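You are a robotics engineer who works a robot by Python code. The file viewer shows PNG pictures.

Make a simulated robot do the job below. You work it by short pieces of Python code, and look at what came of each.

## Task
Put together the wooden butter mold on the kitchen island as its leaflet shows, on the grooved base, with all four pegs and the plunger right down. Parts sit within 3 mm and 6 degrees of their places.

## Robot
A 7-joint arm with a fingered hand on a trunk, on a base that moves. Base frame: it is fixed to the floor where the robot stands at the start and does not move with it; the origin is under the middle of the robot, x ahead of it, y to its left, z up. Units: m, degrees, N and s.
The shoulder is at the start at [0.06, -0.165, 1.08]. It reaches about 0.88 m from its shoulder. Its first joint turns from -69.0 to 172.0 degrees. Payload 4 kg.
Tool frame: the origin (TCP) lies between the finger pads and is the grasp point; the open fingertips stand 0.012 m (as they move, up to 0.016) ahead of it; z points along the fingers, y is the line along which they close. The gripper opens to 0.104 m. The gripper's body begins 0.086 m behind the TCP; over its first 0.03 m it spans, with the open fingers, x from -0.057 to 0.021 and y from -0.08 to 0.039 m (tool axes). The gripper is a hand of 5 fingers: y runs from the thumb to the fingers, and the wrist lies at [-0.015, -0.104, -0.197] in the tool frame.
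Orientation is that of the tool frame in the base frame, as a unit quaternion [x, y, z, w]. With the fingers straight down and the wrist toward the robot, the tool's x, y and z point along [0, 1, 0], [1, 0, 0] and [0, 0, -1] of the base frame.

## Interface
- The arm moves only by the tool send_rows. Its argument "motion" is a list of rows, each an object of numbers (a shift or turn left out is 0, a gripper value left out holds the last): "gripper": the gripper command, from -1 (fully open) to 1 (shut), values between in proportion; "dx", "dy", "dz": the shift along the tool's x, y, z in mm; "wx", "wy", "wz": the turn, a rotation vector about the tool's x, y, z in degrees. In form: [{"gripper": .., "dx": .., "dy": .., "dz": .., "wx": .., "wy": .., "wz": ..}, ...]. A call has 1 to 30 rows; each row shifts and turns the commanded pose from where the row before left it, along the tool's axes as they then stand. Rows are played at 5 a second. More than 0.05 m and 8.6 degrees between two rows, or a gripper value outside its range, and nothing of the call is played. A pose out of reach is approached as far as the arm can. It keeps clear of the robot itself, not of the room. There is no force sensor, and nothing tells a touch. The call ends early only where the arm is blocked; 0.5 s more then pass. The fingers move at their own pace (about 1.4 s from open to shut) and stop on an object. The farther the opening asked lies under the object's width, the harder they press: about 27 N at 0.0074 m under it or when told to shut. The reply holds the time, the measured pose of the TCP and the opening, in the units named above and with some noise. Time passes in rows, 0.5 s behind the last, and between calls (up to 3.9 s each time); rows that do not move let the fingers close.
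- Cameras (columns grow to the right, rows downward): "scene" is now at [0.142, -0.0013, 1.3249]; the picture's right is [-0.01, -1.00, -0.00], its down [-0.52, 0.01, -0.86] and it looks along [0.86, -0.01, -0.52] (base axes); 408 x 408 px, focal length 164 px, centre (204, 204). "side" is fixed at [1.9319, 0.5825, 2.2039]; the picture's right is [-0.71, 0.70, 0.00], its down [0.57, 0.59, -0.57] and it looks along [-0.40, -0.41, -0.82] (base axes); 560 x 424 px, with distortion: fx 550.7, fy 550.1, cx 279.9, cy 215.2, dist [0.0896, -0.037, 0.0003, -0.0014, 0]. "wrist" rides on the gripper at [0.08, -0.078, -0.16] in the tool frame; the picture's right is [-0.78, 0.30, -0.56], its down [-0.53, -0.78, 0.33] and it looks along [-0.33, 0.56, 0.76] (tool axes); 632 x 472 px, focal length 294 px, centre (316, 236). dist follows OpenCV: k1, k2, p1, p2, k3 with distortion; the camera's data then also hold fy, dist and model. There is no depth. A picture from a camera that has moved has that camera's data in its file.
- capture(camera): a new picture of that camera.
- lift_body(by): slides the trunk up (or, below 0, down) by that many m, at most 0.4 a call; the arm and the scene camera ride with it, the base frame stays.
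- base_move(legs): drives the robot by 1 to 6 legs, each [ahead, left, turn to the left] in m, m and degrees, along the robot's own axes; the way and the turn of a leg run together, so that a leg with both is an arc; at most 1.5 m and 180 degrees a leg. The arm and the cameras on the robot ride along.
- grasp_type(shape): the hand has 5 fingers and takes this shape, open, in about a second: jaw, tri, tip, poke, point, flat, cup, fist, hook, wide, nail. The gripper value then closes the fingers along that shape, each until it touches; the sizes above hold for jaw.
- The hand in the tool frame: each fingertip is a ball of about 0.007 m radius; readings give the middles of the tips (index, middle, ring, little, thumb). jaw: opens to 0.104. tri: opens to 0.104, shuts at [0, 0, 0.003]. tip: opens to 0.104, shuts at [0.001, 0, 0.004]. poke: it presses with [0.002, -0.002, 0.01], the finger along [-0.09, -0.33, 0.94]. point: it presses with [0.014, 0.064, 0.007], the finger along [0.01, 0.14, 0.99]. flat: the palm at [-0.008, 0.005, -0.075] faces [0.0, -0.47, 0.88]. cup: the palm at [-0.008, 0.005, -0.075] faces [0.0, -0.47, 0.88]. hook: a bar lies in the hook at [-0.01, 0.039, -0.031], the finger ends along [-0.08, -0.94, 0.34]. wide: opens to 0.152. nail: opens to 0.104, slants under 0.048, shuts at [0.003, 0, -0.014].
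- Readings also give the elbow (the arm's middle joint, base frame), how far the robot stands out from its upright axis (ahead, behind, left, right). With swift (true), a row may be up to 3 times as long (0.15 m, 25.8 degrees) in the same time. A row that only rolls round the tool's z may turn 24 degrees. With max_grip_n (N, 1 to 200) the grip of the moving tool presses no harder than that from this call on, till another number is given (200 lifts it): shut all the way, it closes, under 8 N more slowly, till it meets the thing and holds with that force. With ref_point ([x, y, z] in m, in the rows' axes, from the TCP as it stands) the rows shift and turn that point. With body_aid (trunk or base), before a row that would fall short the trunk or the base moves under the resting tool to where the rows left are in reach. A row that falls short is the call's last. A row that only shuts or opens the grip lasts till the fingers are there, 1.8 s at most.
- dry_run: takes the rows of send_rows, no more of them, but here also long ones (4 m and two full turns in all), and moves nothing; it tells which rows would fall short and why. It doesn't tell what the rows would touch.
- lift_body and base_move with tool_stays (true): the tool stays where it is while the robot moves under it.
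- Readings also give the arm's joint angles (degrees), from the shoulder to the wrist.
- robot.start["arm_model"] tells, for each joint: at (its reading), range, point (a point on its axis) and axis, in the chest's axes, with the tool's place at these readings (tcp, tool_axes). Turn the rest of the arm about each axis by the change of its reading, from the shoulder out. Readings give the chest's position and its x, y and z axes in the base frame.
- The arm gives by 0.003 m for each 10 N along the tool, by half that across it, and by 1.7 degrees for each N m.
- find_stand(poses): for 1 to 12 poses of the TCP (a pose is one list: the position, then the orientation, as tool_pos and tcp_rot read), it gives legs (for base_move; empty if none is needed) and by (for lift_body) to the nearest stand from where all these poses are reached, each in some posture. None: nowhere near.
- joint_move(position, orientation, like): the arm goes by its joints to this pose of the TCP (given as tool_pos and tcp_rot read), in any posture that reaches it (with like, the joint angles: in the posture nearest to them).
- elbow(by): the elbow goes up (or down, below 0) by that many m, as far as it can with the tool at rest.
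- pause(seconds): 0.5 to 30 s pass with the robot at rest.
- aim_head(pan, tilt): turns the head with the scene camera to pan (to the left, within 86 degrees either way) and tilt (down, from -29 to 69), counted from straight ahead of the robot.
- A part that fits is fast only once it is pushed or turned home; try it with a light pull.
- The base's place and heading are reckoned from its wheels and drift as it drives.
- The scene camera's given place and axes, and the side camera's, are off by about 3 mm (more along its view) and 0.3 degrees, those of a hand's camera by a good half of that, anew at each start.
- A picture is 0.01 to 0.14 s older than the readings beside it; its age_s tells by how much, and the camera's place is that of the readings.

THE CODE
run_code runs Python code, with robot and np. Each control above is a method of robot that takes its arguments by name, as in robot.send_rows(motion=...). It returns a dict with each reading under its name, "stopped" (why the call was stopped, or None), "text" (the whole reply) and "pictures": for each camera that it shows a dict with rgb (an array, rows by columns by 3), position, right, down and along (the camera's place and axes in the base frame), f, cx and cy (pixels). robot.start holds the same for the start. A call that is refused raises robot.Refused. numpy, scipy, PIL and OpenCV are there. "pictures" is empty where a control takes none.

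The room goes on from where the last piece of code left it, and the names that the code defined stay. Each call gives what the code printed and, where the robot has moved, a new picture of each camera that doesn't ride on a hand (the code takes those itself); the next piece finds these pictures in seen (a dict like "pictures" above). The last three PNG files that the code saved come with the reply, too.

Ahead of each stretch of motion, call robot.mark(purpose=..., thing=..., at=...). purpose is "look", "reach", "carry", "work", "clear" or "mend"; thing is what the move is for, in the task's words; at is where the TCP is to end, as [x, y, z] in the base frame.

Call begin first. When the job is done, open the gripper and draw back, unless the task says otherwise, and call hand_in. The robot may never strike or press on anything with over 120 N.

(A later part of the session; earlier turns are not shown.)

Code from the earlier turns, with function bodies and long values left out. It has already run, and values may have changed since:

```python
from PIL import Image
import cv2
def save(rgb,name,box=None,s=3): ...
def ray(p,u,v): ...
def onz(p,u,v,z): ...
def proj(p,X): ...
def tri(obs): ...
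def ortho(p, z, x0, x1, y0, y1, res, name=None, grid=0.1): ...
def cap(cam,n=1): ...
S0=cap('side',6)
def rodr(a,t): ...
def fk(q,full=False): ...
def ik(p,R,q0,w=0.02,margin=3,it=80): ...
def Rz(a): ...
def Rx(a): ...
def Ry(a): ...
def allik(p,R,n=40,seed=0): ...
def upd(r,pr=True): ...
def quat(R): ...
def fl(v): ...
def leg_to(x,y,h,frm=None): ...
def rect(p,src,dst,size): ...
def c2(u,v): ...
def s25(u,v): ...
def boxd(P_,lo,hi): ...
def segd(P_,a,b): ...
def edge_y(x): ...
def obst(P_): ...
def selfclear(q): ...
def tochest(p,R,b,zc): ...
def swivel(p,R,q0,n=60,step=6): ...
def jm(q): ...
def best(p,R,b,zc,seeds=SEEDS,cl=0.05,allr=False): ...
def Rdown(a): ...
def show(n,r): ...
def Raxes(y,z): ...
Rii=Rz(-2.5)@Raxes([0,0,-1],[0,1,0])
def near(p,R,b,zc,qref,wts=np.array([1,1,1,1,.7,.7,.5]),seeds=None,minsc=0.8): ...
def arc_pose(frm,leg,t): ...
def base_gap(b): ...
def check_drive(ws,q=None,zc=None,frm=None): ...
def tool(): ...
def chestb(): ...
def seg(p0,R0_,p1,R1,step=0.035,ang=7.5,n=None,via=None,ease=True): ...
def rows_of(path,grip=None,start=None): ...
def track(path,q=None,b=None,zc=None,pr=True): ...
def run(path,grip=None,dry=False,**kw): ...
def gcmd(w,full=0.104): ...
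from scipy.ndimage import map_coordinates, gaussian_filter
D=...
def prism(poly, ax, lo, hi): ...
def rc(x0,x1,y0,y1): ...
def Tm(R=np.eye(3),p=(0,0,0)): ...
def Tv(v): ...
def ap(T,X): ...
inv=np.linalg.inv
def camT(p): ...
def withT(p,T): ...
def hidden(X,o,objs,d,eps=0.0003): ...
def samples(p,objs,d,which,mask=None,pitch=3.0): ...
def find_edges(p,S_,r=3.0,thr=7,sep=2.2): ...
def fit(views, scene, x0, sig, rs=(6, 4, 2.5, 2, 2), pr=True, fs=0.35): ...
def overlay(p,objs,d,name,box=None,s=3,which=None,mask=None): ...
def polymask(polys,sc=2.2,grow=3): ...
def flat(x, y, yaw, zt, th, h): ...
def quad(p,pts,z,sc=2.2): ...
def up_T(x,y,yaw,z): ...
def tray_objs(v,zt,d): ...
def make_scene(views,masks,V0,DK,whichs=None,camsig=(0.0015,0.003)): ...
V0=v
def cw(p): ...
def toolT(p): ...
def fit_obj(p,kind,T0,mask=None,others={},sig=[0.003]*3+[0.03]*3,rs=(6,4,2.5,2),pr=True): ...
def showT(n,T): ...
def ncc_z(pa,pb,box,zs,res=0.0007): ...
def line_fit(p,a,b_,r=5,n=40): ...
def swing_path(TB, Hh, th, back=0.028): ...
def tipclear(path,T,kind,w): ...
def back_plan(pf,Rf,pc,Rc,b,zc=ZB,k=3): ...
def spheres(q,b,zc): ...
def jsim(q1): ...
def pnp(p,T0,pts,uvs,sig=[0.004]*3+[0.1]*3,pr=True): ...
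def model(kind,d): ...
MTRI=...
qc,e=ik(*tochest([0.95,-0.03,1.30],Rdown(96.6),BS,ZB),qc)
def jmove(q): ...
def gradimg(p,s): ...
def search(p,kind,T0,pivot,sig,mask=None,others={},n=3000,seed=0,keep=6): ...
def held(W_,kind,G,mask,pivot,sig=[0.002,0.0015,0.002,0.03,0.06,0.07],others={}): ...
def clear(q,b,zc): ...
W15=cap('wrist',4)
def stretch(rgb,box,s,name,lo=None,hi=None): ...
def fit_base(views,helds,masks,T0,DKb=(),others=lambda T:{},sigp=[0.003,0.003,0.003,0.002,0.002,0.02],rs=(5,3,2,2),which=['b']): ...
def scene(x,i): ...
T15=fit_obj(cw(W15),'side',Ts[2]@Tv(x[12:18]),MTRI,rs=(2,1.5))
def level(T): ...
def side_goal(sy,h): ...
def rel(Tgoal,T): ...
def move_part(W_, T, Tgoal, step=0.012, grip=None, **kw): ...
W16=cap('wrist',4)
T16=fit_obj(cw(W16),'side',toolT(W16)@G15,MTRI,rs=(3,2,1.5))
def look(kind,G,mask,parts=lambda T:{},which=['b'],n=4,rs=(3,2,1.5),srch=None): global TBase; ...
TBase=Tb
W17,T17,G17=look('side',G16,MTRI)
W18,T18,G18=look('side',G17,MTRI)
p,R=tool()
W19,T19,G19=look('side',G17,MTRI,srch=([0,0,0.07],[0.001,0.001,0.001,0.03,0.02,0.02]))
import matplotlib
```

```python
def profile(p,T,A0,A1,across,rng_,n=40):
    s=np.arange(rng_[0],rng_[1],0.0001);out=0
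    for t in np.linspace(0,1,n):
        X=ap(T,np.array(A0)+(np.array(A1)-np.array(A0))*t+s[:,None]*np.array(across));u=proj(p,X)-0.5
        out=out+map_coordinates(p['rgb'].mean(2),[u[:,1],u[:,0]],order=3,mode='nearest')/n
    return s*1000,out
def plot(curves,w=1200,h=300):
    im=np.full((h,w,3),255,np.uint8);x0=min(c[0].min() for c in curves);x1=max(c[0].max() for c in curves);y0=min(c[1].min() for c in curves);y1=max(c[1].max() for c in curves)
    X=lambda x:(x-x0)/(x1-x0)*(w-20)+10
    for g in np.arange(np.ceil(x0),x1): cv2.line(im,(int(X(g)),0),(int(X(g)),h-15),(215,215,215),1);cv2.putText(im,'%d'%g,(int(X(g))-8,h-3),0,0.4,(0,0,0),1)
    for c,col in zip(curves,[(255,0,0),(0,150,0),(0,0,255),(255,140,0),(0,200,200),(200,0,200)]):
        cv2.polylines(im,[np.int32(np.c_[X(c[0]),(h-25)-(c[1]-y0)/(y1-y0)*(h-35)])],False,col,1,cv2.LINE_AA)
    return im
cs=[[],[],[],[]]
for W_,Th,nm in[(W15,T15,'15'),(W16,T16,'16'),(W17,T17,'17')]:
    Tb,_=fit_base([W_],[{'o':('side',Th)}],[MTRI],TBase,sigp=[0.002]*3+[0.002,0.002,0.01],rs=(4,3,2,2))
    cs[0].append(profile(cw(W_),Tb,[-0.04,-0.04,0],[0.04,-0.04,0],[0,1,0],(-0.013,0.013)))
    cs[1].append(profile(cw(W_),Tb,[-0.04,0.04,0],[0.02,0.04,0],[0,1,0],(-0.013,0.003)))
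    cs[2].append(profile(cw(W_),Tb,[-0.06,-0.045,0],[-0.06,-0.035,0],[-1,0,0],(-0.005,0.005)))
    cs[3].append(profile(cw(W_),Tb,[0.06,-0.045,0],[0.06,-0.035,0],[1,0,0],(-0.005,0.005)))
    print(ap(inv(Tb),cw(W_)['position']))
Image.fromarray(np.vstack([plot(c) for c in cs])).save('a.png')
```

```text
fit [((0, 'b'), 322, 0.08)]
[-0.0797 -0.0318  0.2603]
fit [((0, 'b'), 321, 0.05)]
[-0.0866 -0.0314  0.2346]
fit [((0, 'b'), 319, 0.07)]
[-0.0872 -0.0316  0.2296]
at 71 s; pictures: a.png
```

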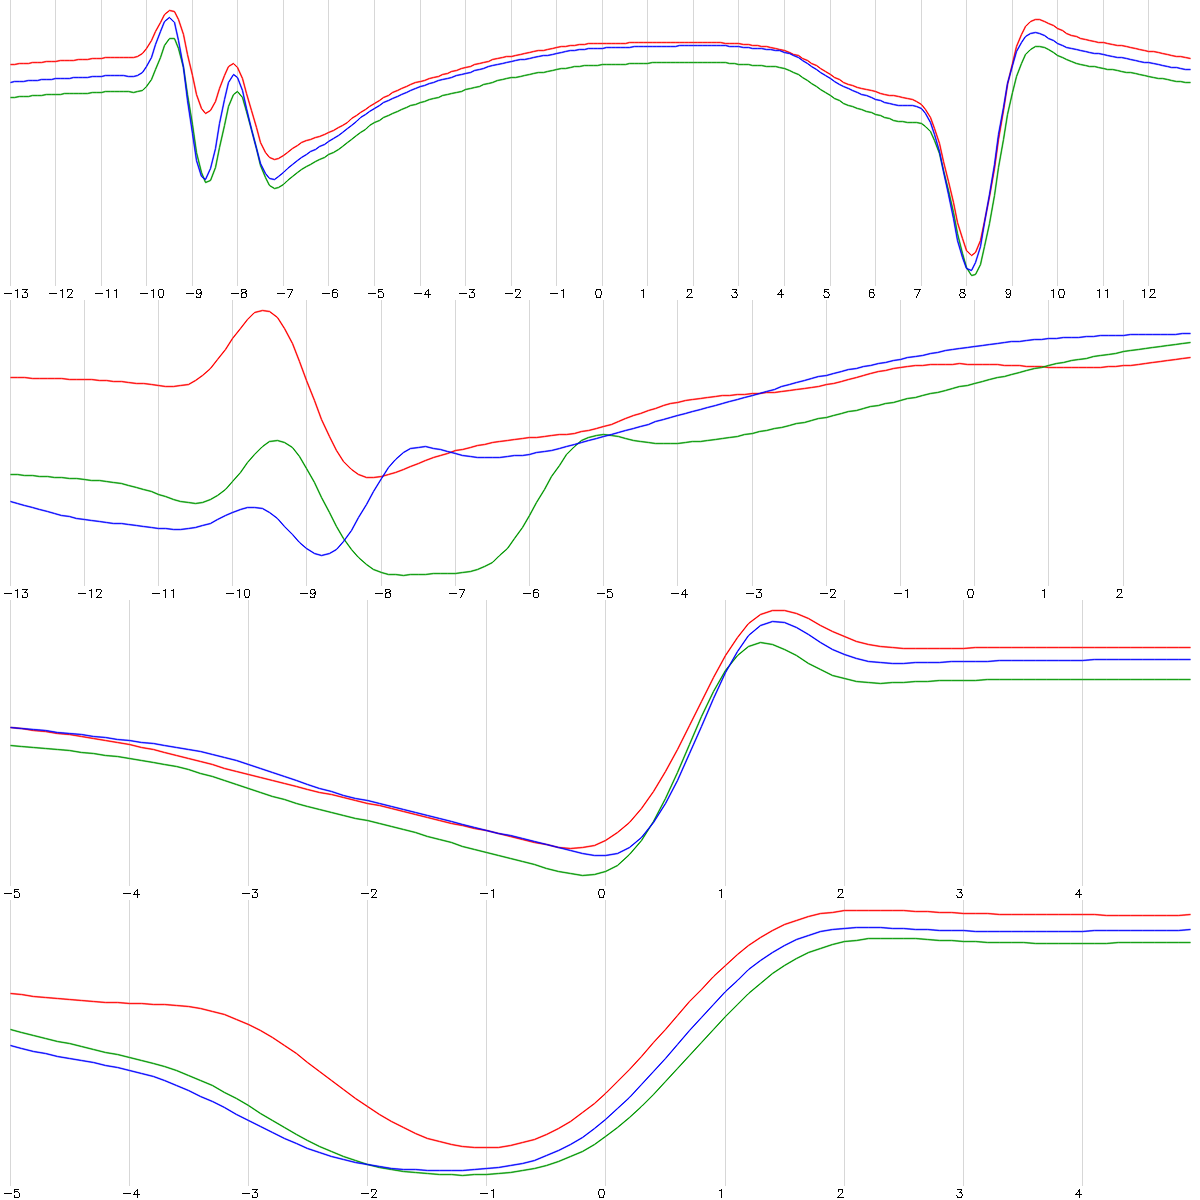

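```python
D.update(GW=0.0178,GL=0.1216)
move_part(W19,T19,side_goal(1,0.0008),step=0.003)
W20,T20,G20=look('side',G19,MTRI)
rel(side_goal(1,0.0),T20)
def gapplot(W_,sy,name):
    c=[profile(cw(W_),TBase,[a,sy*0.04,0],[b_,sy*0.04,0],[0,1,0],(-0.013,-0.003),n=20) for a,b_ in[(-0.055,-0.035),(-0.01,0.01),(0.035,0.055)]]
    c2=[profile(cw(W_),TBase,[-0.06,sy*0.04-0.007,0],[-0.06,sy*0.04+0.0,0],[-1,0,0],(-0.005,0.005),n=20)]
    Image.fromarray(np.vstack([plot(c,900,200),plot(c2,900,150)])).save(name)
gapplot(W20,1,'a.png')
stretch(W20['rgb'],(160,250,330,365),7,'b.png')
```

```text
t 71.2 stop None pos [0.9179, 0.0427, 1.0066] rot [-0.04, 0.999, 0.015, 0.014] w 0.0083 q [16.4, 98.3, -72.5, 75.0, -125.6, 31.1, -76.3] base [1.1348, -0.7272, 178.2] chest [1.1364, -0.7172, 1.4102]
  err mm [ 1.3 -0.5 -0.4] deg [-0.24  0.47  0.39] elbow [1.0964, -0.2172, 1.4388]
fit [((0, 'o'), 199, 0.19)]
  G [ 5.1 -7.4 72.9] [ 0.997 -0.066 -0.04 ] [-0.038  0.033 -0.999]
fit [((0, 'b'), 318, 0.07)]
  base [920.6   0.4 933.6] [0.05 0.16 8.05]
  part vs goal mm [0.74 0.54 0.7 ] deg [ 0.23 -0.29  0.3 ]
at 71 s; pictures: scene, side, a.png, b.png
```

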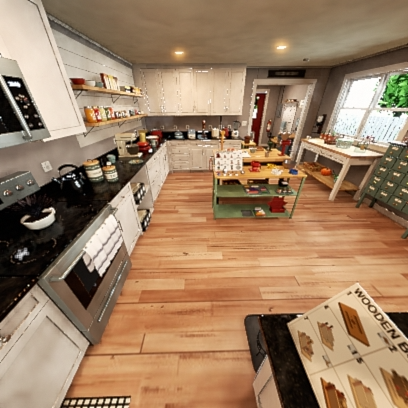

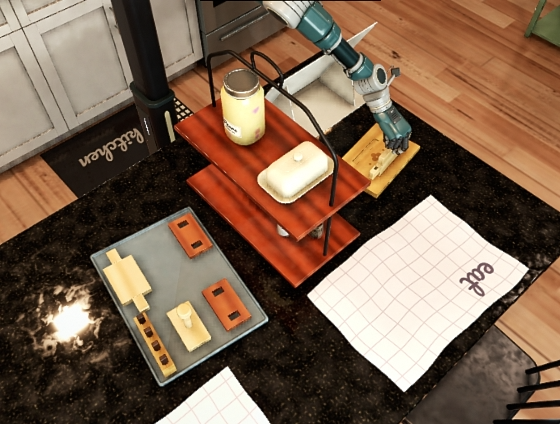

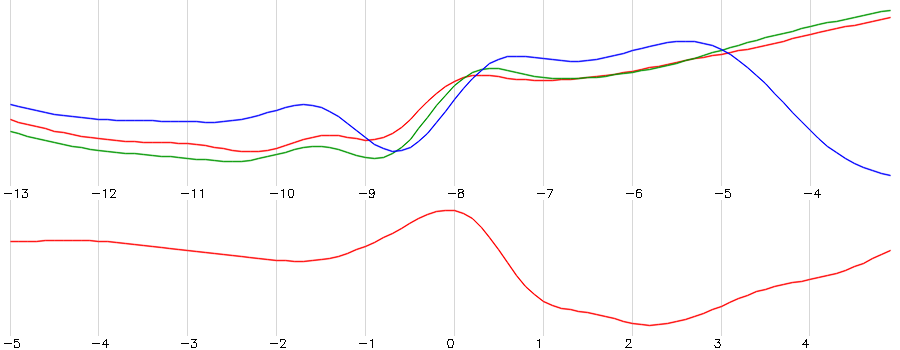

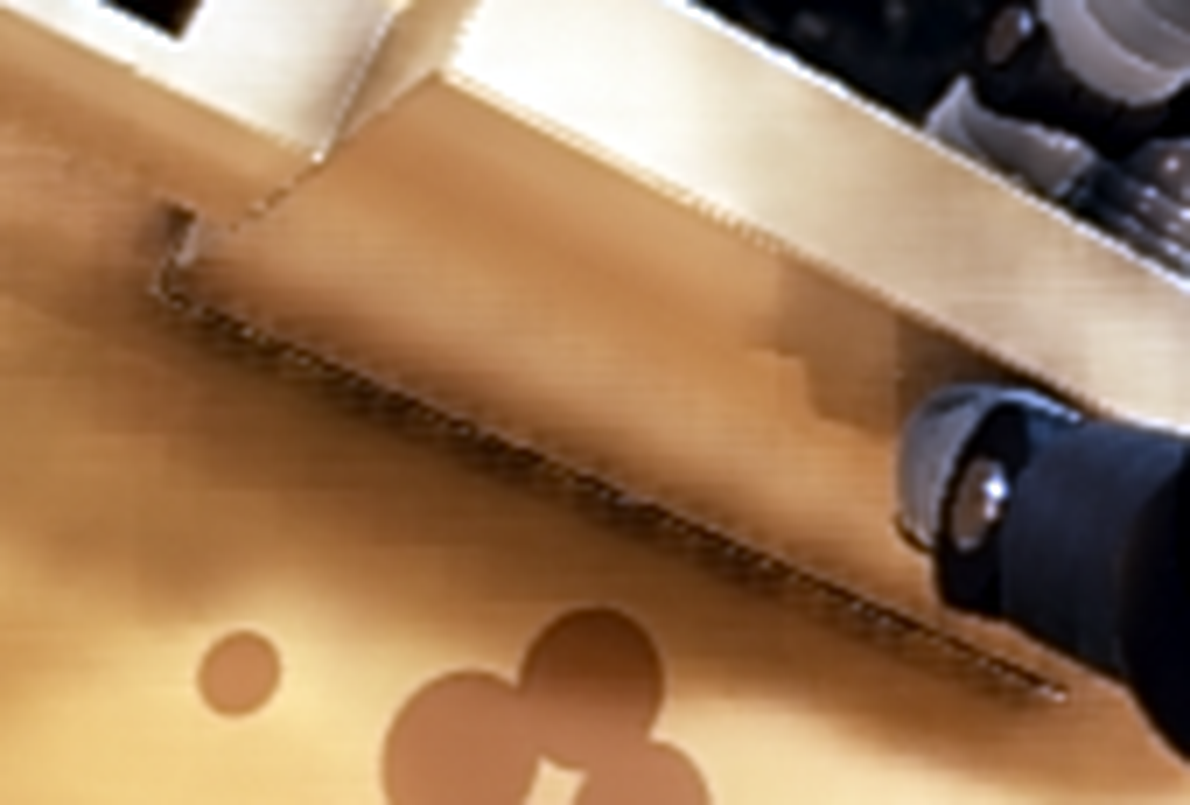

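```python
def shift(dw,n=1,grip=None,**kw):
    p,R=tool();return run(seg(p,R,p+np.array(dw),R,n=n,ease=False),grip=grip,**kw)
def dgoal(Tgoal,T): return Tgoal[:3,3]-T[:3,3]
dw=dgoal(TBase@Tm(p=[0,0.0001,0])@inv(TBase)@side_goal(1,0.0007),T20);print(dw)
shift(dw)
W21,T21,G21=look('side',G20,MTRI)
E=rel(side_goal(1,0.0),T21)
if np.abs(E[:2,3]).max()<0.00045:
    shift([0,0,-0.003],2)
    W21,T21,G21=look('side',G21,MTRI)
    E=rel(side_goal(1,0.0),T21)
stretch(W21['rgb'],(160,250,330,365),7,'b.png')
```

```text
[0.0006 0.0007 0.    ]
t 71.9 stop None pos [0.918, 0.0433, 1.0067] rot [-0.04, 0.999, 0.014, 0.014] w 0.0084 q [16.3, 98.2, -72.6, 74.9, -125.6, 30.8, -76.3] base [1.1348, -0.7272, 178.2] chest [1.1364, -0.7172, 1.4102]
  err mm [-0.5 -0.1  0.1] deg [-0.11 -0.   -0.  ] elbow [1.0964, -0.2172, 1.4388]
fit [((0, 'o'), 199, 0.17)]
  G [ 5.  -7.4 72.9] [ 0.997 -0.067 -0.04 ] [-0.038  0.034 -0.999]
fit [((0, 'b'), 318, 0.08)]
  base [923.   -0.5 934.2] [0.06 0.16 8.08]
  part vs goal mm [-0.09  0.23  0.01] deg [ 0.26 -0.26  0.31]
t 72.6 stop None pos [0.9177, 0.0447, 1.0021] rot [-0.04, 0.999, 0.014, 0.014] w 0.0086 q [16.2, 97.8, -72.6, 74.3, -125.6, 30.7, -76.3] base [1.1348, -0.7272, 178.2] chest [1.1363, -0.7171, 1.4102]
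  err mm [-0.3  1.4 -1.6] deg [0. 0. 0.] elbow [1.0937, -0.2189, 1.4368]
fit [((0, 'o'), 199, 0.14)]
  G [ 5.1 -7.5 72.7] [ 0.997 -0.06  -0.04 ] [-0.038  0.034 -0.999]
fit [((0, 'b'), 320, 0.07)]
  base [921.1  -0.9 932.8] [0.05 0.16 8.08]
  part vs goal mm [ 0.   -0.54 -2.59] deg [ 0.32 -0.27 -0.05]
at 73 s; pictures: scene, side, b.png
```

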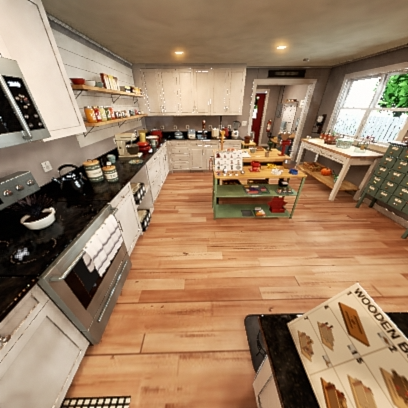

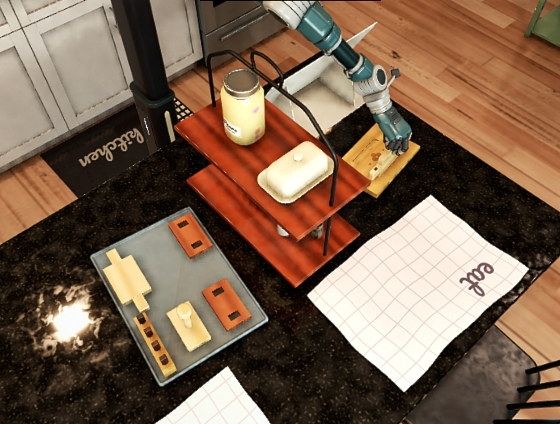

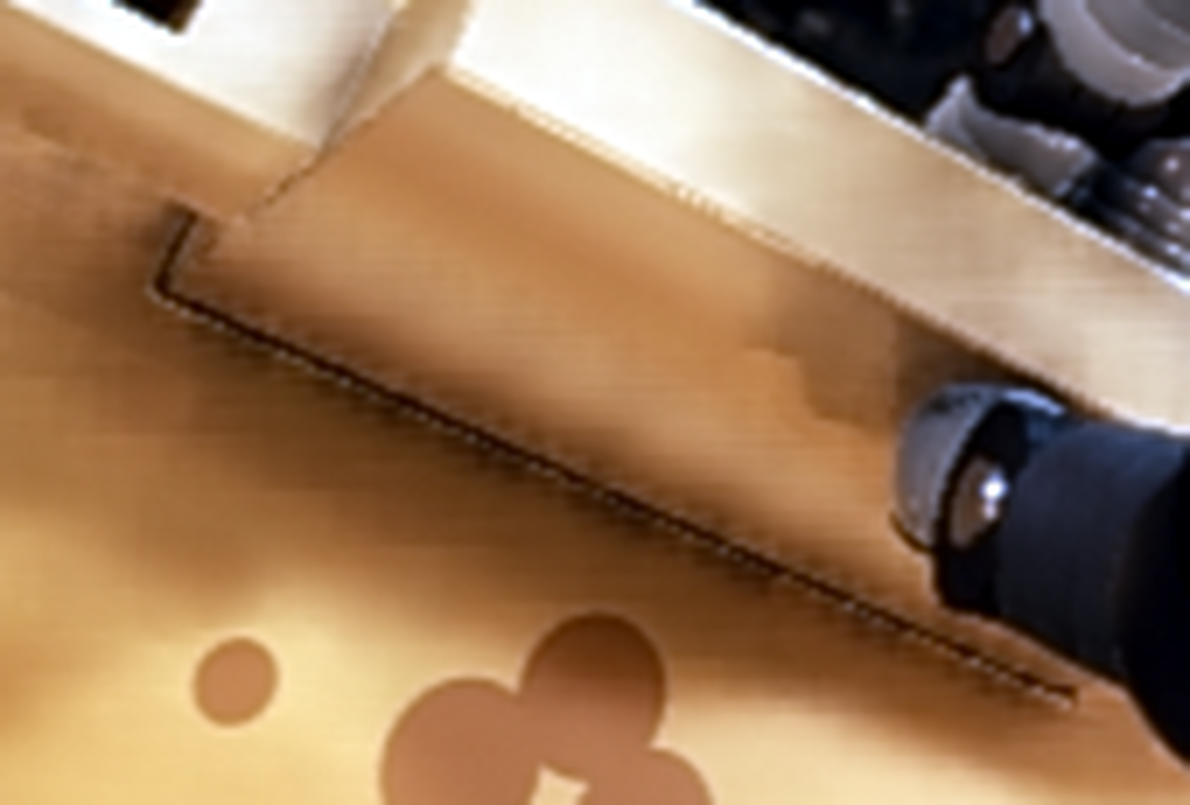

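```python
robot.mark(purpose='work',thing='first side board, press into its groove',at=[0.917,0.044,0.997])
shift([0,-0.0007,-0.0058],3)
W22,T22,G22=look('side',G21,MTRI)
E=rel(side_goal(1,0.0),T22)
overlay(cw(W22),{'o':('side',T22),'b':('base',TBase)},D,'a.png',(100,190,420,440),4,mask=MTRI);
```

```text
t 73.5 stop None pos [0.9177, 0.0434, 1.0003] rot [-0.039, 0.999, 0.017, 0.013] w 0.0087 q [16.1, 97.3, -72.7, 74.0, -126.3, 30.7, -75.7] base [1.1348, -0.7272, 178.2] chest [1.1383, -0.7189, 1.4099]
  err mm [ 0.  -0.6  4. ] deg [ 0.34  0.13 -0.11] elbow [1.0935, -0.2186, 1.4354]
fit [((0, 'o'), 191, 0.17)]
  G [ 4.6 -6.9 72.6] [ 0.998 -0.061 -0.033] [-0.032  0.027 -0.999]
fit [((0, 'b'), 314, 0.07)]
  base [921.4  -0.4 932.8] [0.07 0.19 8.1 ]
  part vs goal mm [-0.46 -0.46 -5.33] deg [-0.2   0.02 -0.07]
at 74 s; pictures: scene, side, a.png
```

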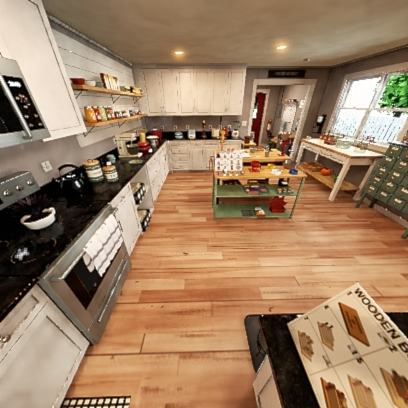

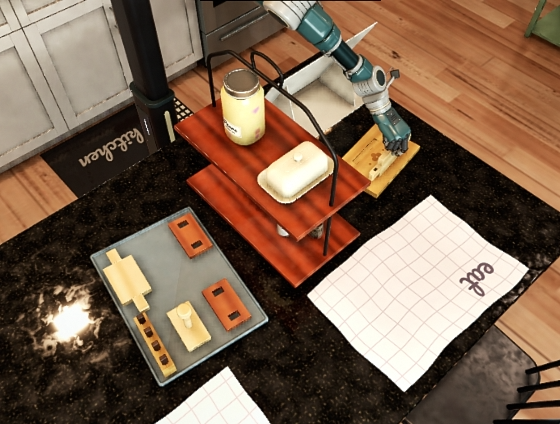

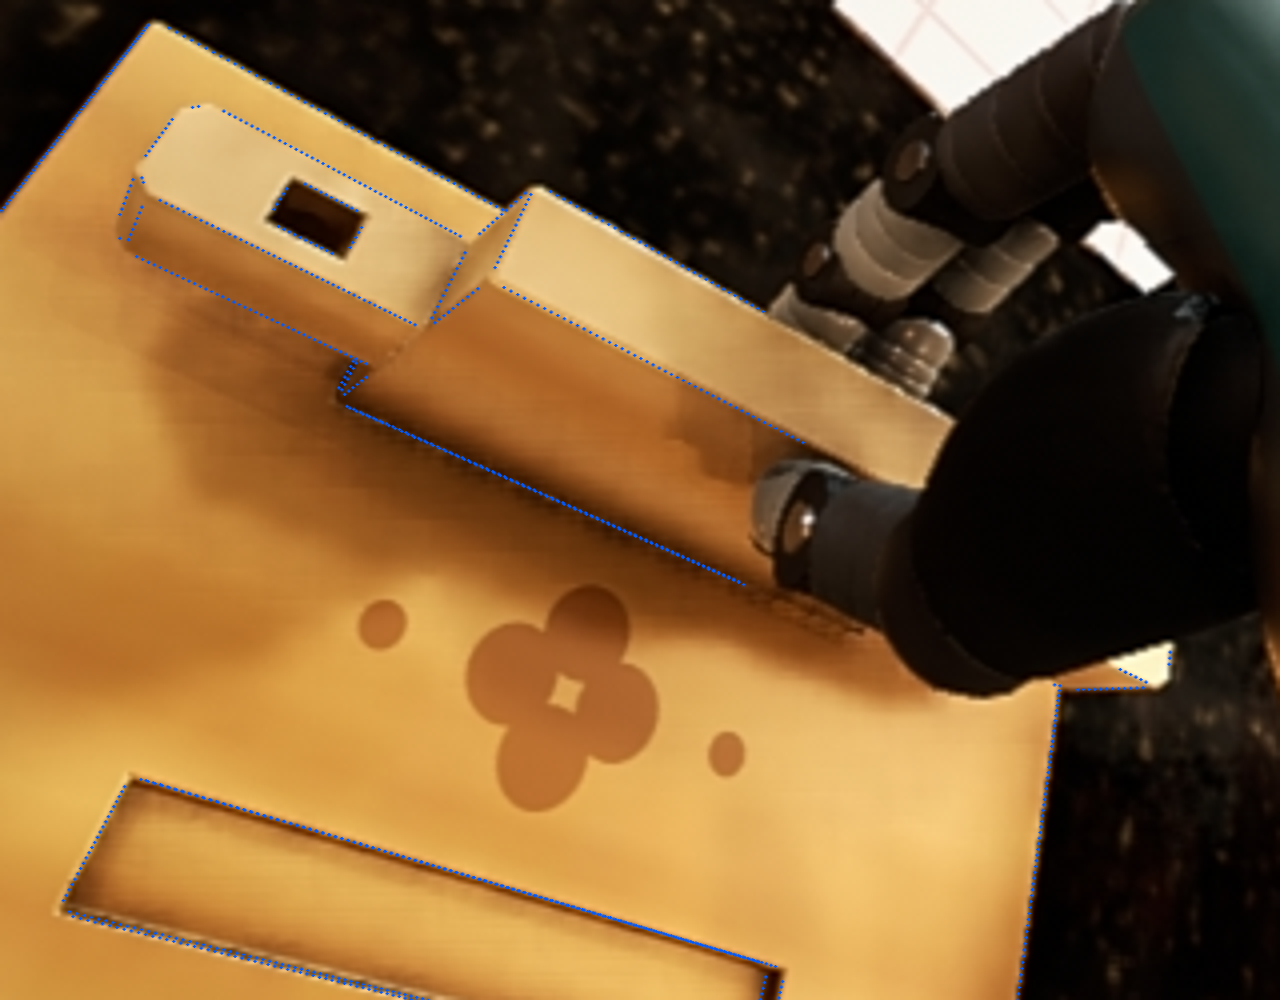

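```python
shift([0,-0.0005,-0.003],2,grip=1,max_grip_n=16)
W23,T23,G23=look('side',G22,MTRI)
E=rel(side_goal(1,0.0),T23)
```

```text
t 74.1 stop None pos [0.9177, 0.0437, 1.0] rot [-0.039, 0.999, 0.017, 0.013] w 0.0081 q [16.1, 97.0, -72.6, 73.6, -126.3, 30.5, -75.8] base [1.1348, -0.7272, 178.2] chest [1.1378, -0.7188, 1.4098]
  err mm [0.  0.8 2.7] deg [0. 0. 0.] elbow [1.0972, -0.2182, 1.4336]
fit [((0, 'o'), 193, 0.17)]
  G [ 5.  -7.2 72.1] [ 0.998 -0.06  -0.031] [-0.03   0.029 -0.999]
fit [((0, 'b'), 318, 0.06)]
  base [920.7   0.6 933.5] [0.12 0.16 8.01]
  part vs goal mm [-0.46 -0.56 -5.32] deg [-0.14  0.15 -0.1 ]
at 74 s; pictures: scene, side
```

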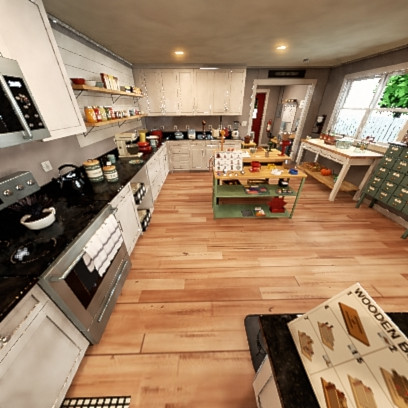

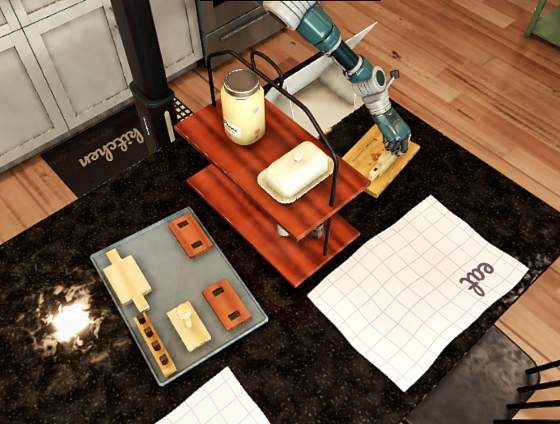

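```python
robot.mark(purpose='clear',thing='first side board',at=[0.93,-0.02,1.30])
p,R=tool()
# unload, open, rise a little
path=[(p+[0,0,0.005],R),(p+[0,0,0.005],R),(p+[0,0,0.005],R),(p+[0,0,0.02],R),(p+[0,-0.003,0.05],R)]
run(path,grip=[1]+[gcmd(0.045)]*4,max_grip_n=200)
HELD=np.zeros((0,4));D['GD']=0.0055
MT45=polymask([[(665,560),(700,480),(830,415),(870,398),(925,398),(1390,690),(1390,1038),(1060,1038),(912,760),(800,820),(700,830),(610,790),(600,720),(700,700),(740,640),(700,610)]],grow=3)
def sideT(T,sy): return T@Tm(Rz(180),[0,sy*0.04,-D['GD']])
W24,_,_=look(None,None,MT45,parts=lambda T:{'s1':('side',sideT(T,1))})
T=fit_obj(cw(W24),'side',sideT(TBase,1),MT45,{'b':('base',TBase)},sig=[0.001]*3+[0.02]*3,rs=(3,2,1.5));rel(sideT(TBase,1),T)
overlay(cw(W24),{'o':('side',T),'b':('base',TBase)},D,'a.png',(60,160,420,472),3.5,mask=MT45)
# world places from the side camera
D.update(EL=0.128,MS=0.08,PL=0.118,PW=0.060)
TBW=fit_obj(S0,'base',Tm(Rz(6.8),[0.952,0.0,0.938]),None,{},sig=[0.004,0.004,0.0001,0.0001,0.0001,0.02],rs=(3,2,2));showT('base W',TBW)
TW={}
for k,kind in[('S1','side'),('S2','side'),('E1','end'),('E2','end')]:
    T0=flat(V0[k][0]+0.011,V0[k][1]-0.011,V0[k][2],0.925,*( (D['T'],D['H']) if kind=='side' else (D['ET'],D['EH'])))
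    TW[k]=fit_obj(S0,kind,T0,None,{},sig=[0.004,0.0001,0.004,0.0001,0.02,0.0001],rs=(4,3,2,2));c=ap(TW[k],[0,0,0.04 if kind=='side' else D['EH']/2]);print(k,c,np.degrees(np.arctan2(TW[k][1,2],TW[k][0,2])),c[:2]-V0[k][:2])
overlay(S0,{'b':('base',TBW)},D,'b.png',(330,110,440,210),8);
```

```text
t 76.9 stop None pos [0.9176, 0.0398, 1.0445] rot [-0.04, 0.999, 0.016, 0.013] w 0.0441 q [16.4, 103.7, -71.1, 79.9, -122.2, 32.3, -78.7] base [1.1348, -0.7272, 178.2] chest [1.1366, -0.718, 1.4086]
  err mm [-0.1 -0.9 -5.5] deg [-0.12 -0.01  0.11] elbow [1.1043, -0.2238, 1.4681]
fit [((0, 'b'), 355, 0.18)]
  base [920.8  -1.1 934.2] [0.86 0.15 8.01]
fit [((0, 'o'), 159, 0.14)]
  part vs goal mm [ 0.04 -0.35 -1.03] deg [ 0.85 -0.29  0.09]
fit [((0, 'o'), 82, 0.17)]
base W p [952.2   1.3 938. ] axes x [0.993 0.118 0.   ] y [-0.118  0.993 -0.   ] z [-0. -0.  1.]
fit [((0, 'o'), 36, 0.12)]
S1 [ 1.632  -0.1627  0.933 ] -10.651261334688817 [ 0.0096 -0.0113]
fit [((0, 'o'), 65, 0.1)]
S2 [ 1.7298 -0.1816  0.933 ] -10.826774133408298 [ 0.0084 -0.0127]
fit [((0, 'o'), 41, 0.11)]
E1 [ 1.5312 -0.1769  0.9316] -10.582390337684506 [ 0.0092 -0.01  ]
fit [((0, 'o'), 31, 0.05)]
E2 [1.5979 0.0484 0.9316] -10.460137677567992 [ 0.0128 -0.0132]
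at 77 s; pictures: scene, side, a.png, b.png
```

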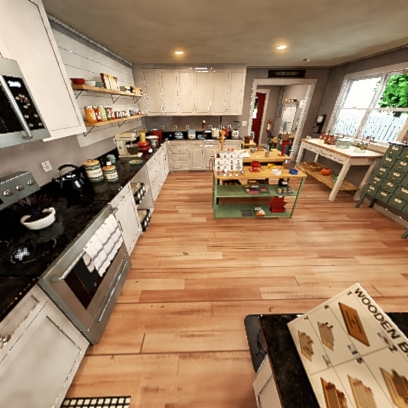

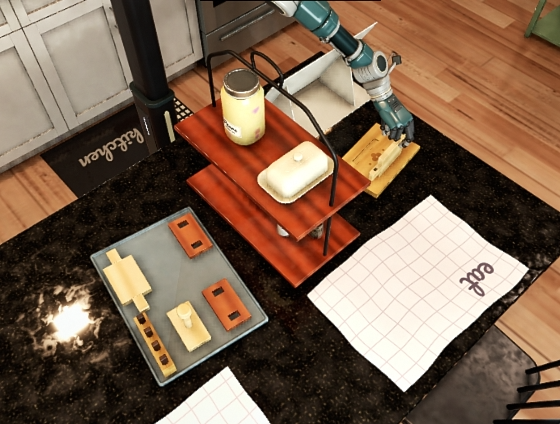

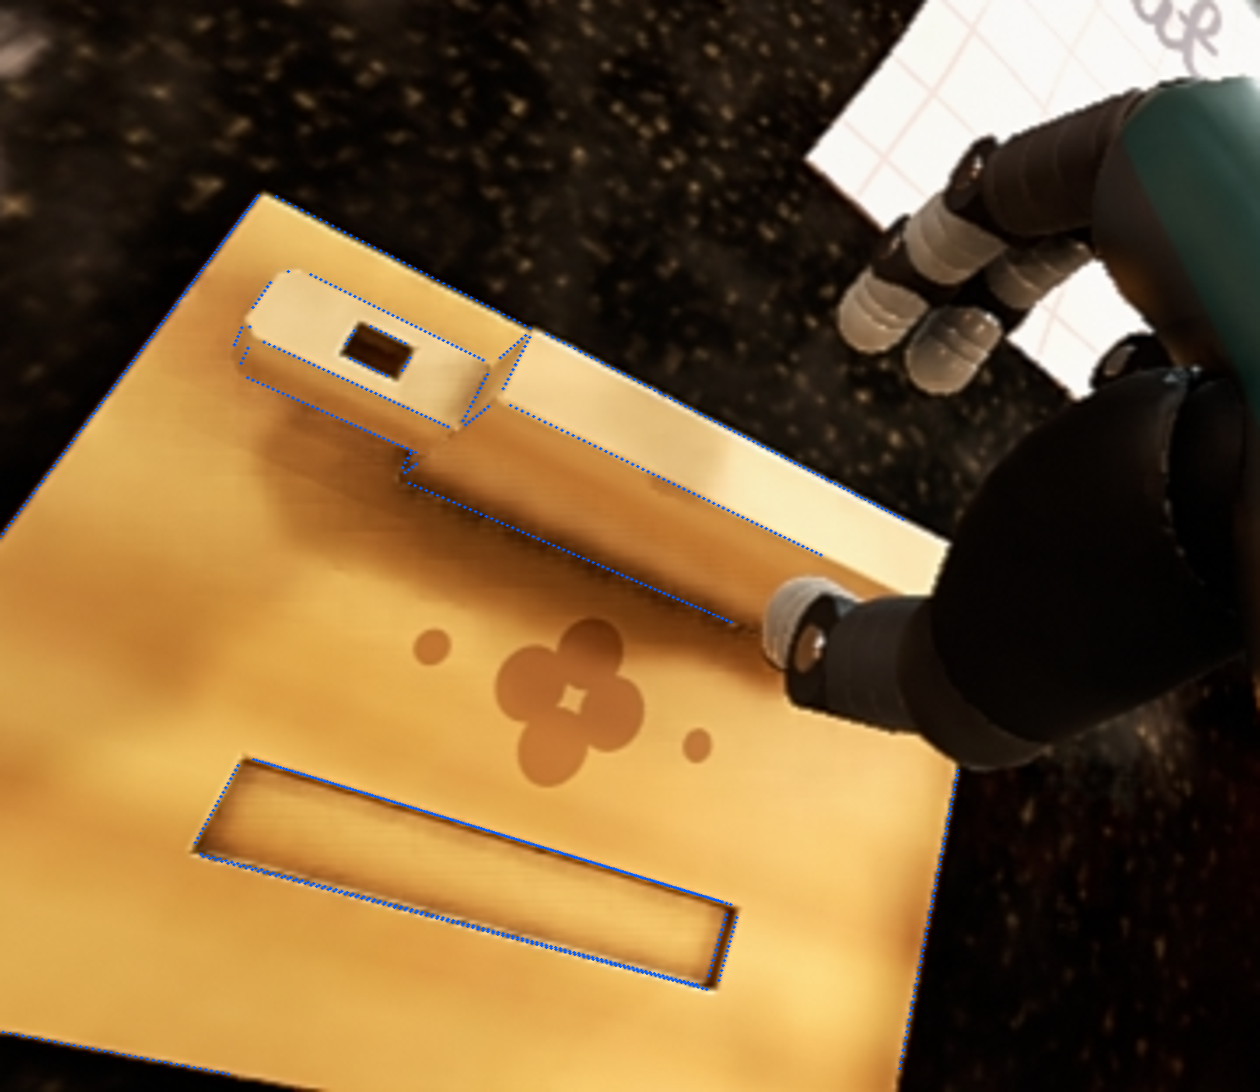

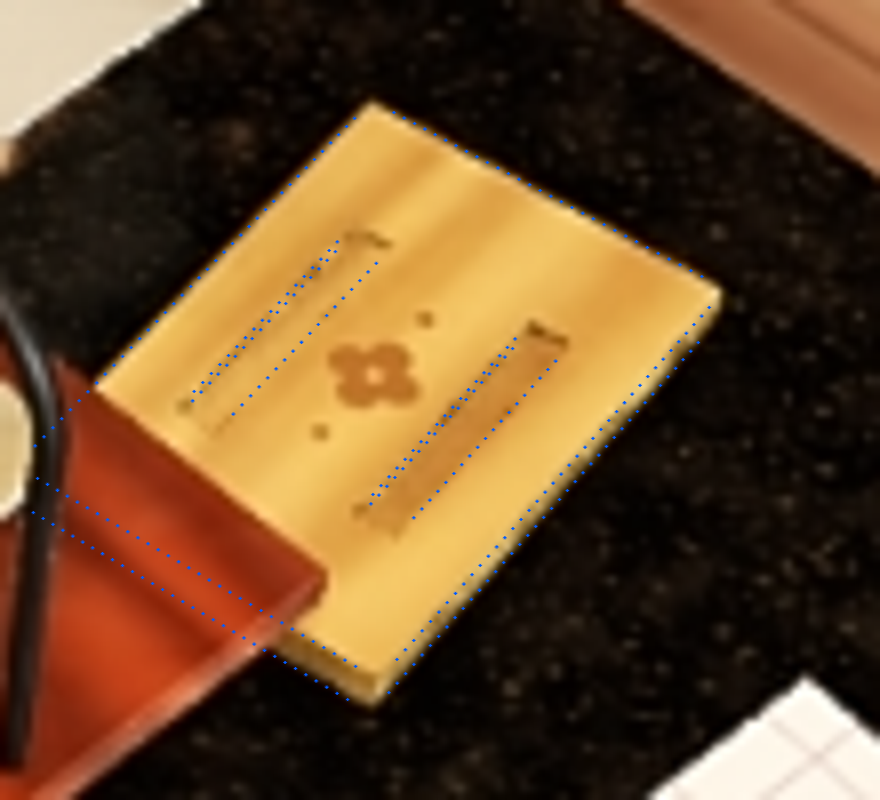

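```python
def yawof(T): return float(np.degrees(np.arctan2(T[1,0],T[0,0])))
def setWO(Tw,To):
    global WO
    R=Rz(yawof(Tw)-yawof(To));t=Tw[:3,3]-R@To[:3,3];t[2]=0;WO=Tm(R,t)
    b=chestb()[0];print('  robot in world',np.round(ap(WO,[b[0],b[1],0])[:2],3),round(b[2]+yawof(WO),1))
def w2o(w): return tuple(ap(inv(WO),[w[0],w[1],0])[:2])+(w[2]-yawof(WO),)
def clear(q,b,zc):
    L=spheres(q,b,zc);d=obst(ap(WO,L[:,:3]));k=min(d,key=lambda k:(d[k]-L[:,3]).min())
    return (d[k]-L[:,3]).min(),k,int((d[k]-L[:,3]).argmin())
def base_gap(b):
    c=np.array([[sx*0.19,sy*0.19] for sx in(1,-1) for sy in(1,-1)])@Rz(b[2])[:2,:2].T+b[:2];c=ap(WO,np.c_[c,np.zeros(4)])
    return float((edge_y(c[:,0])+0.04-(c[:,1]+0.05)).min())
TBase=level(TBase);TBase[:3,3]=[0.921,-0.0005,0.9338]
_look=look
def look(*a,**k):
    global TBase
    TBase=level(TBase);return _look(*a,**k)
WO=np.eye(4)
def chain(b,zc,xr,pick,yaw,q0,layyaw=267.5):
    p,R=fk(q0);p=Rz(b[2])@p+[b[0],b[1],zc];R=Rz(b[2])@R;q=q0;ye=edge_y(xr)+0.005;pick=np.array(pick)
    Rp=Rdown(yaw);Rl=Rdown(layyaw);pl=np.array([xr,ye+0.012,0.927]);top=np.array([xr,ye-0.028,0.922])
    segs=[seg(p,R,pick+[0,0,0.05],Rp,via=pick+[0.05,-0.05,0.15])+seg(pick+[0,0,0.05],Rp,pick,Rp),
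          seg(pick,Rp,pick+[0,0,0.04],Rp)+seg(pick+[0,0,0.04],Rp,pl+[0,0,0.03],Rl,via=[1.83,-0.38,1.03])+seg(pl+[0,0,0.03],Rl,pl,Rl),
          seg(pl,Rl,pl+[0,0,0.026],Rl)+seg(pl+[0,0,0.026],Rl,top+[0,-0.028,0],Rii,via=top+[0,-0.02,0.045])+seg(top+[0,-0.028,0],Rii,top+[0,0.012,0],Rii)]
    print(b,zc,xr,'gap',round(base_gap(np.array(b)),3))
    for s in segs: q=track(s,q,b,zc)[-1]
for b,zc,xr in [((1.55,-0.80,105),1.41,2.05),((1.58,-0.80,100),1.41,2.1),((1.60,-0.82,100),1.37,2.1),((1.58,-0.86,100),1.30,2.1),((1.6,-0.84,90),1.33,2.12)]:
    chain(b,zc,xr,[1.73,-0.1816,0.933],-10.7,qc)
setWO(TBW,TBase)
```

```text
(1.55, -0.8, 105) 1.41 2.05 gap 0.049
track n 20 err 0.1401 clear 0.112 ('counter', 21) at 19 jm 3 qend [-63. 144.  12.  97. -85.  48. -19.]
track n 19 err 0.1257 clear 0.031 ('counter', 21) at 18 jm 3 qend [-63. 101.  -6.  79. -62.  61.  -1.]
track n 16 err 0.0 clear 0.021 ('counter', 21) at 15 jm 3 qend [  25.   75. -142.   86.  -63.  -81.    3.]
(1.58, -0.8, 100) 1.41 2.1 gap 0.059
track n 22 err 0.1715 clear 0.124 ('counter', 21) at 21 jm 3 qend [-63. 144.  19.  97. -82.  50. -26.]
track n 20 err 0.1566 clear 0.047 ('counter', 21) at 19 jm 3 qend [-63.  96.   7.  78. -77.  70.   3.]
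track n 16 err 0.0225 clear 0.021 ('counter', 21) at 15 jm 3 qend [-45.  12.  50.  84. -76.  40. -84.]
(1.6, -0.82, 100) 1.37 2.1 gap 0.079
track n 23 err 0.1596 clear 0.104 ('counter', 21) at 22 jm 3 qend [-63. 144.  24.  98. -87.  55. -20.]
track n 20 err 0.1476 clear 0.026 ('counter', 21) at 19 jm 3 qend [-63. 104.   4.  81. -65.  70.   0.]
track n 16 err 0.0001 clear 0.021 ('counter', 21) at 15 jm 13 qend [ -2.  89. -98.  96. -75. -64.  -6.]
(1.58, -0.86, 100) 1.3 2.1 gap 0.119
track n 22 err 0.131 clear 0.075 ('counter', 21) at 21 jm 3 qend [-63. 144.  29.  90. -85.  63. -27.]
track n 20 err 0.1212 clear 0.021 ('counter', 21) at 19 jm 3 qend [-51. 105.   2.  77. -65.  83.  -4.]
track n 16 err 0.0 clear 0.021 ('counter', 21) at 15 jm 3 qend [ 102.  138. -142.  103.  -11.    8. -109.]
(1.6, -0.84, 90) 1.33 2.12 gap 0.127
track n 25 err 0.1992 clear 0.104 ('counter', 21) at 24 jm 3 qend [-63. 144.  35.  96. -85.  58. -32.]
track n 20 err 0.1897 clear 0.036 ('counter', 21) at 19 jm 3 qend [-63. 122.   4.  77. -56.  70.  -3.]
track n 16 err 0.0021 clear 0.021 ('counter', 21) at 15 jm 3 qend [ -4.  96. -79. 101. -81. -46.  -8.]
  robot in world [ 1.152 -0.721] 177.0
at 77 s; pictures: none, as the robot has not moved
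```

```python
def chain2(b,zc,xr,pick,yaw,seed,layyaw=267.5,Hh=0.08,k=2,via=[1.83,-0.38,1.03]):
    ye=edge_y(xr)+0.005;pick=np.array(pick);Rp=Rdown(yaw);Rl=Rdown(layyaw);pl=np.array([xr,ye+0.012,0.927]);top=np.array([xr,ye+0.012-Hh/2,0.922]);hv=pick+[0,0,0.06]
    segs=[seg(hv,Rp,pick,Rp),
          seg(pick,Rp,pick+[0,0,0.04],Rp)+seg(pick+[0,0,0.04],Rp,pl+[0,0,0.03],Rl,via=via)+seg(pl+[0,0,0.03],Rl,pl,Rl),
          seg(pl,Rl,pl+[0,0,0.026],Rl)+seg(pl+[0,0,0.026],Rl,top+[0,-0.028,0],Rii,via=top+[0,-0.02,0.045])+seg(top+[0,-0.028,0],Rii,top+[0,0.012,0],Rii)]
    print(b,zc,xr,'gap',round(base_gap(np.array(b)),3));res=best(hv,Rp,b,zc,[seed],allr=True) or []
    for sc,q0,c in sorted(res,key=lambda r:r[1][0])[::k]:
        q=q0;ends=[];allq=[];err=0
        for s in segs:
            qs=track(s,q,b,zc,pr=False);q=qs[-1];ends.append(np.round(q).astype(int).tolist());allq+=qs
            err=max(err,max(np.linalg.norm(fk(x)[0]-tochest(*pp,b,zc)[0]) for x,pp in zip(qs,s)))
        m=min(jm(x) for x in allq);dq=np.abs(np.diff(allq,axis=0)).max()
        if err<0.001: print('  ',np.round(q0).astype(int).tolist(),ends[1:],'jm',round(m),'dq',round(dq),'cl',round(min(clear(x,b,zc)[0] for x in allq),3))
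WOs=WO.copy();WO=np.eye(4)
for b,zc,xr in [((1.58,-0.80,100),1.41,2.1),((1.60,-0.82,100),1.37,2.1),((1.58,-0.85,105),1.33,2.08)]:
    chain2(b,zc,xr,[1.73,-0.1816,0.933],-10.7,[70,40,-95,60,-118,98,-37])
WO=WOs
```

```text
(1.58, -0.8, 100) 1.41 2.1 gap 0.059
   [57, 26, -68, 61, -142, 110, -41] [[31, 83, -79, 74, -82, 79, -1], [16, 80, -123, 84, -73, -70, 1]] jm 3 dq 16 cl 0.021
   [64, 28, -81, 61, -130, 106, -36] [[31, 83, -79, 74, -82, 79, -1], [15, 80, -122, 84, -73, -70, 1]] jm 3 dq 16 cl 0.021
   [70, 28, -95, 61, -119, 101, -33] [[42, 83, -92, 74, -80, 78, -1], [31, 77, -142, 84, -69, -74, 2]] jm 3 dq 38 cl 0.021
   [77, 27, -109, 61, -108, 95, -30] [[59, 82, -113, 74, -77, 76, -2], [31, 77, -142, 84, -69, -74, 2]] jm 3 dq 26 cl 0.021
(1.6, -0.82, 100) 1.37 2.1 gap 0.079
(1.58, -0.85, 105) 1.33 2.08 gap 0.098
at 77 s; pictures: none, as the robot has not moved
```

```python
def drive(ws,go=True,q=None):
    legs=check_drive([w2o(w) for w in ws],frm=chestb()[0],q=q)
    if go: return upd(robot.base_move(legs=legs))
def o_(pw): return ap(inv(WO),pw)
p,R=tool()
path=seg(p,R,o_([0.95,-0.03,1.255]),Rdown(98),step=0.045);qs=track(path)
TS=(1.58,-0.80,100)
drive([(1.13,-1.12,168),(1.42,-1.10,125),TS],go=False,q=qs[-1])
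```

```text
track n 6 err 0.0 clear 0.111 ('jar', 6) at 0 jm 12 qend [  21.  135.  -63.  103.  -95.   38. -100.]
leg [-0.03   0.399 -9.022] min clear 0.08 ('leaf', 21) at 13 base gap 0.034 ymin -1.118
leg [ -0.236  -0.181 -43.   ] min clear 0.006 ('arch', 21) at 6 base gap 0.312 ymin -1.118
leg [  0.218  -0.265 -25.   ] min clear 0.345 ('counter', 21) at 0 base gap 0.059 ymin -1.091
at 77 s; pictures: none, as the robot has not moved
```

```python
RET=[(1.12,-1.16,170),(1.37,-1.19,128),TS]
run(path)
robot.mark(purpose='reach',thing='second side board',at=fl(o_([1.73,-0.1816,0.933])))
legs=check_drive([w2o(w) for w in RET],frm=chestb()[0])
upd(robot.base_move(legs=legs))
b,zc=chestb();yw=-yawof(WO)
qh,e=ik(*tochest(o_([1.73,-0.1816,1.01]),Rdown(-10.7+yw),b,zc),[60,28,-75,63,-135,108,-38]);print(qh,e)
jsim(qh)
```

```text
t 78.5 stop None pos [0.9185, -0.0315, 1.2546] rot [-0.07, 0.998, 0.0, 0.003] w 0.0441 q [23.5, 133.6, -62.7, 102.9, -96.5, 40.7, -100.3] base [1.1348, -0.7272, 178.2] chest [1.138, -0.7194, 1.4097]
  err mm [-0.9  0.4 -0.4] deg [ 0.02 -0.34  0.02] elbow [1.1713, -0.3017, 1.6173]
leg [-0.016  0.439 -7.022] min clear 0.084 ('leaf', 21) at 11 base gap 0.035 ymin -1.158
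leg [ -0.235  -0.105 -42.   ] min clear 0.062 ('arch', 21) at 7 base gap 0.393 ymin -1.182
leg [  0.274  -0.354 -28.   ] min clear 0.349 ('counter', 21) at 5 base gap 0.059 ymin -1.182
t 86.3 stop None pos [2.1932, -0.4287, 1.2575] rot [0.57, 0.822, 0.001, 0.003] w 0.0441 q [24.6, 133.5, -62.7, 103.2, -97.2, 41.4, -100.0] base [1.5664, -0.7931, 100.6] chest [1.57, -0.792, 1.4095]
[  62.4364   26.537   -74.8194   60.8645 -134.9763  109.7439  -38.7854] 6.672456147792085e-06
[ 2.194 -0.43   1.26 ] 0.35 ('counter', 21)
[ 2.185 -0.409  1.184] 0.269 ('counter', 21)
[ 2.156 -0.379  1.112] 0.194 ('counter', 21)
[ 2.11  -0.342  1.05 ] 0.13 ('counter', 21)
[ 2.047 -0.301  1.003] 0.083 ('counter', 21)
[ 1.971 -0.259  0.974] 0.055 ('counter', 21)
[ 1.886 -0.22   0.965] 0.05 ('counter', 21)
[ 1.796 -0.188  0.978] 0.065 ('counter', 21)
[ 1.703 -0.167  1.01 ] 0.1 ('counter', 21)
at 86 s; pictures: scene, side
```

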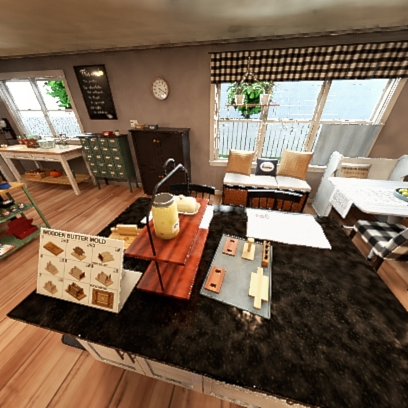

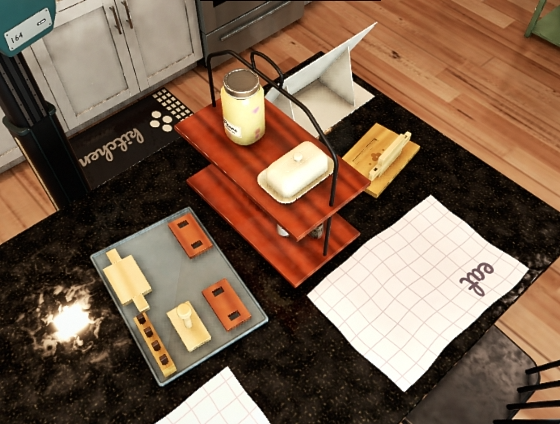

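```python
def trayW():
    o={k:(('side' if k[0]=='S' else 'end'),Tm(p=[0,0,-0.004])@T) for k,T in TW.items() if k in ONTRAY}
    return o
ONTRAY=['S2','E1','E2']
T_o2w=Tm(Rz(-10.63+10.03),[0,0,0]);T_o2w[:3,3]=np.r_[1.6227,-0.1182,0]-T_o2w[:3,:3]@np.r_[np.mean([V0[k][:2] for k in('S1','S2','E1','E2')],0),0]
# tray layout from the wrist fit, carried into the world frame
LAY={k:(kd,T_o2w@T) for k,(kd,T) in tray_objs(V0,0.921,D).items()}
ONTRAY=['S2','E1','E2','PL','RK']
def locate_tray(p,mask,sig=(0.015,0.015,0.002,0.002,0.002,0.02),rs=(4,3,2,2),coarse=True,which=None):
    global WO
    c=np.array([1.66,-0.08,0.93]);Pv=Tm(p=c);Pi=inv(Pv);OW=inv(WO);which=which or ONTRAY
    def objs(x): return {k:(LAY[k][0],OW@Pv@Tv(x)@Pi@LAY[k][1]) for k in ONTRAY}
    x0=np.zeros(6)
    if coarse:
        o=objs(x0);S_=samples(p,o,D,which,mask,pitch=3);X=np.array([s[3] for s in S_]);TG=np.array([s[5] for s in S_]);Xw=ap(Pi@WO,X);h,w=p['rgb'].shape[:2]
        gx,gy=gradimg(p,1.2);bst=[]
        for a in np.radians([-2,-1,0,1,2]):
            for dx in np.arange(-0.04,0.0401,0.0015):
                for dy in np.arange(-0.04,0.0401,0.0015):
                    x=np.array([dx,dy,0,0,0,a]);u=proj(p,ap(OW@Pv@Tm(Rz(np.degrees(a)),x[:3]),Xw));cc=np.clip(u[:,0].astype(int),0,w-1);rr=np.clip(u[:,1].astype(int),0,h-1)
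                    v=np.linalg.norm(-gx[rr,cc]*TG[:,1:]+gy[rr,cc]*TG[:,:1],axis=1);bst.append(((v/(v+30)).mean(),x))
        x0=max(bst,key=lambda a:a[0])[1]
    x=fit([p],lambda x,i:(p,objs(x),D,which,mask),x0,sig,rs=rs);print('  drift',np.round(x[:3]*1000,1),np.round(np.degrees(x[3:]),2))
    o=objs(x);A_=OW@Pv@Tv(x)@Pi;setWO(Pv,A_@Pv);return o
C5=cap('scene',3)
o=locate_tray(C5,None,rs=(2,2));overlay(C5,o,D,'a.png',(180,220,300,330),8)
yw=-yawof(WO)
qh,e=ik(*tochest(o_([1.73,-0.1816,1.03]),Rdown(-10.7+yw),b,zc),[69,28,-88,68,-125,108,-35]);print(qh,e)
jsim(qh)
```

```text
fit [((0, 'S2'), 21, 0.28), ((0, 'E1'), 22, 0.49), ((0, 'E2'), 11, 0.25), ((0, 'PL'), 9, 0.23), ((0, 'RK'), 9, 0.99)]
  drift [ 9.9 -4.9  3.9] [-0.02 -0.01  0.48]
  robot in world [ 1.568 -0.798] 99.1
[  69.6272   30.6475  -86.5039   65.7741 -123.959   107.4793  -34.8774] 1.2653311519873654e-05
[ 2.194 -0.43   1.26 ] 0.35 ('counter', 21)
[ 2.181 -0.416  1.18 ] 0.264 ('counter', 21)
[ 2.148 -0.392  1.106] 0.186 ('counter', 21)
[ 2.098 -0.358  1.044] 0.121 ('counter', 21)
[ 2.033 -0.319  1.   ] 0.077 ('counter', 21)
[ 1.959 -0.277  0.976] 0.055 ('counter', 21)
[ 1.879 -0.236  0.973] 0.055 ('counter', 21)
[ 1.797 -0.2    0.991] 0.078 ('counter', 21)
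[ 1.713 -0.171  1.03 ] 0.12 ('counter', 21)
at 86 s; pictures: a.png
```

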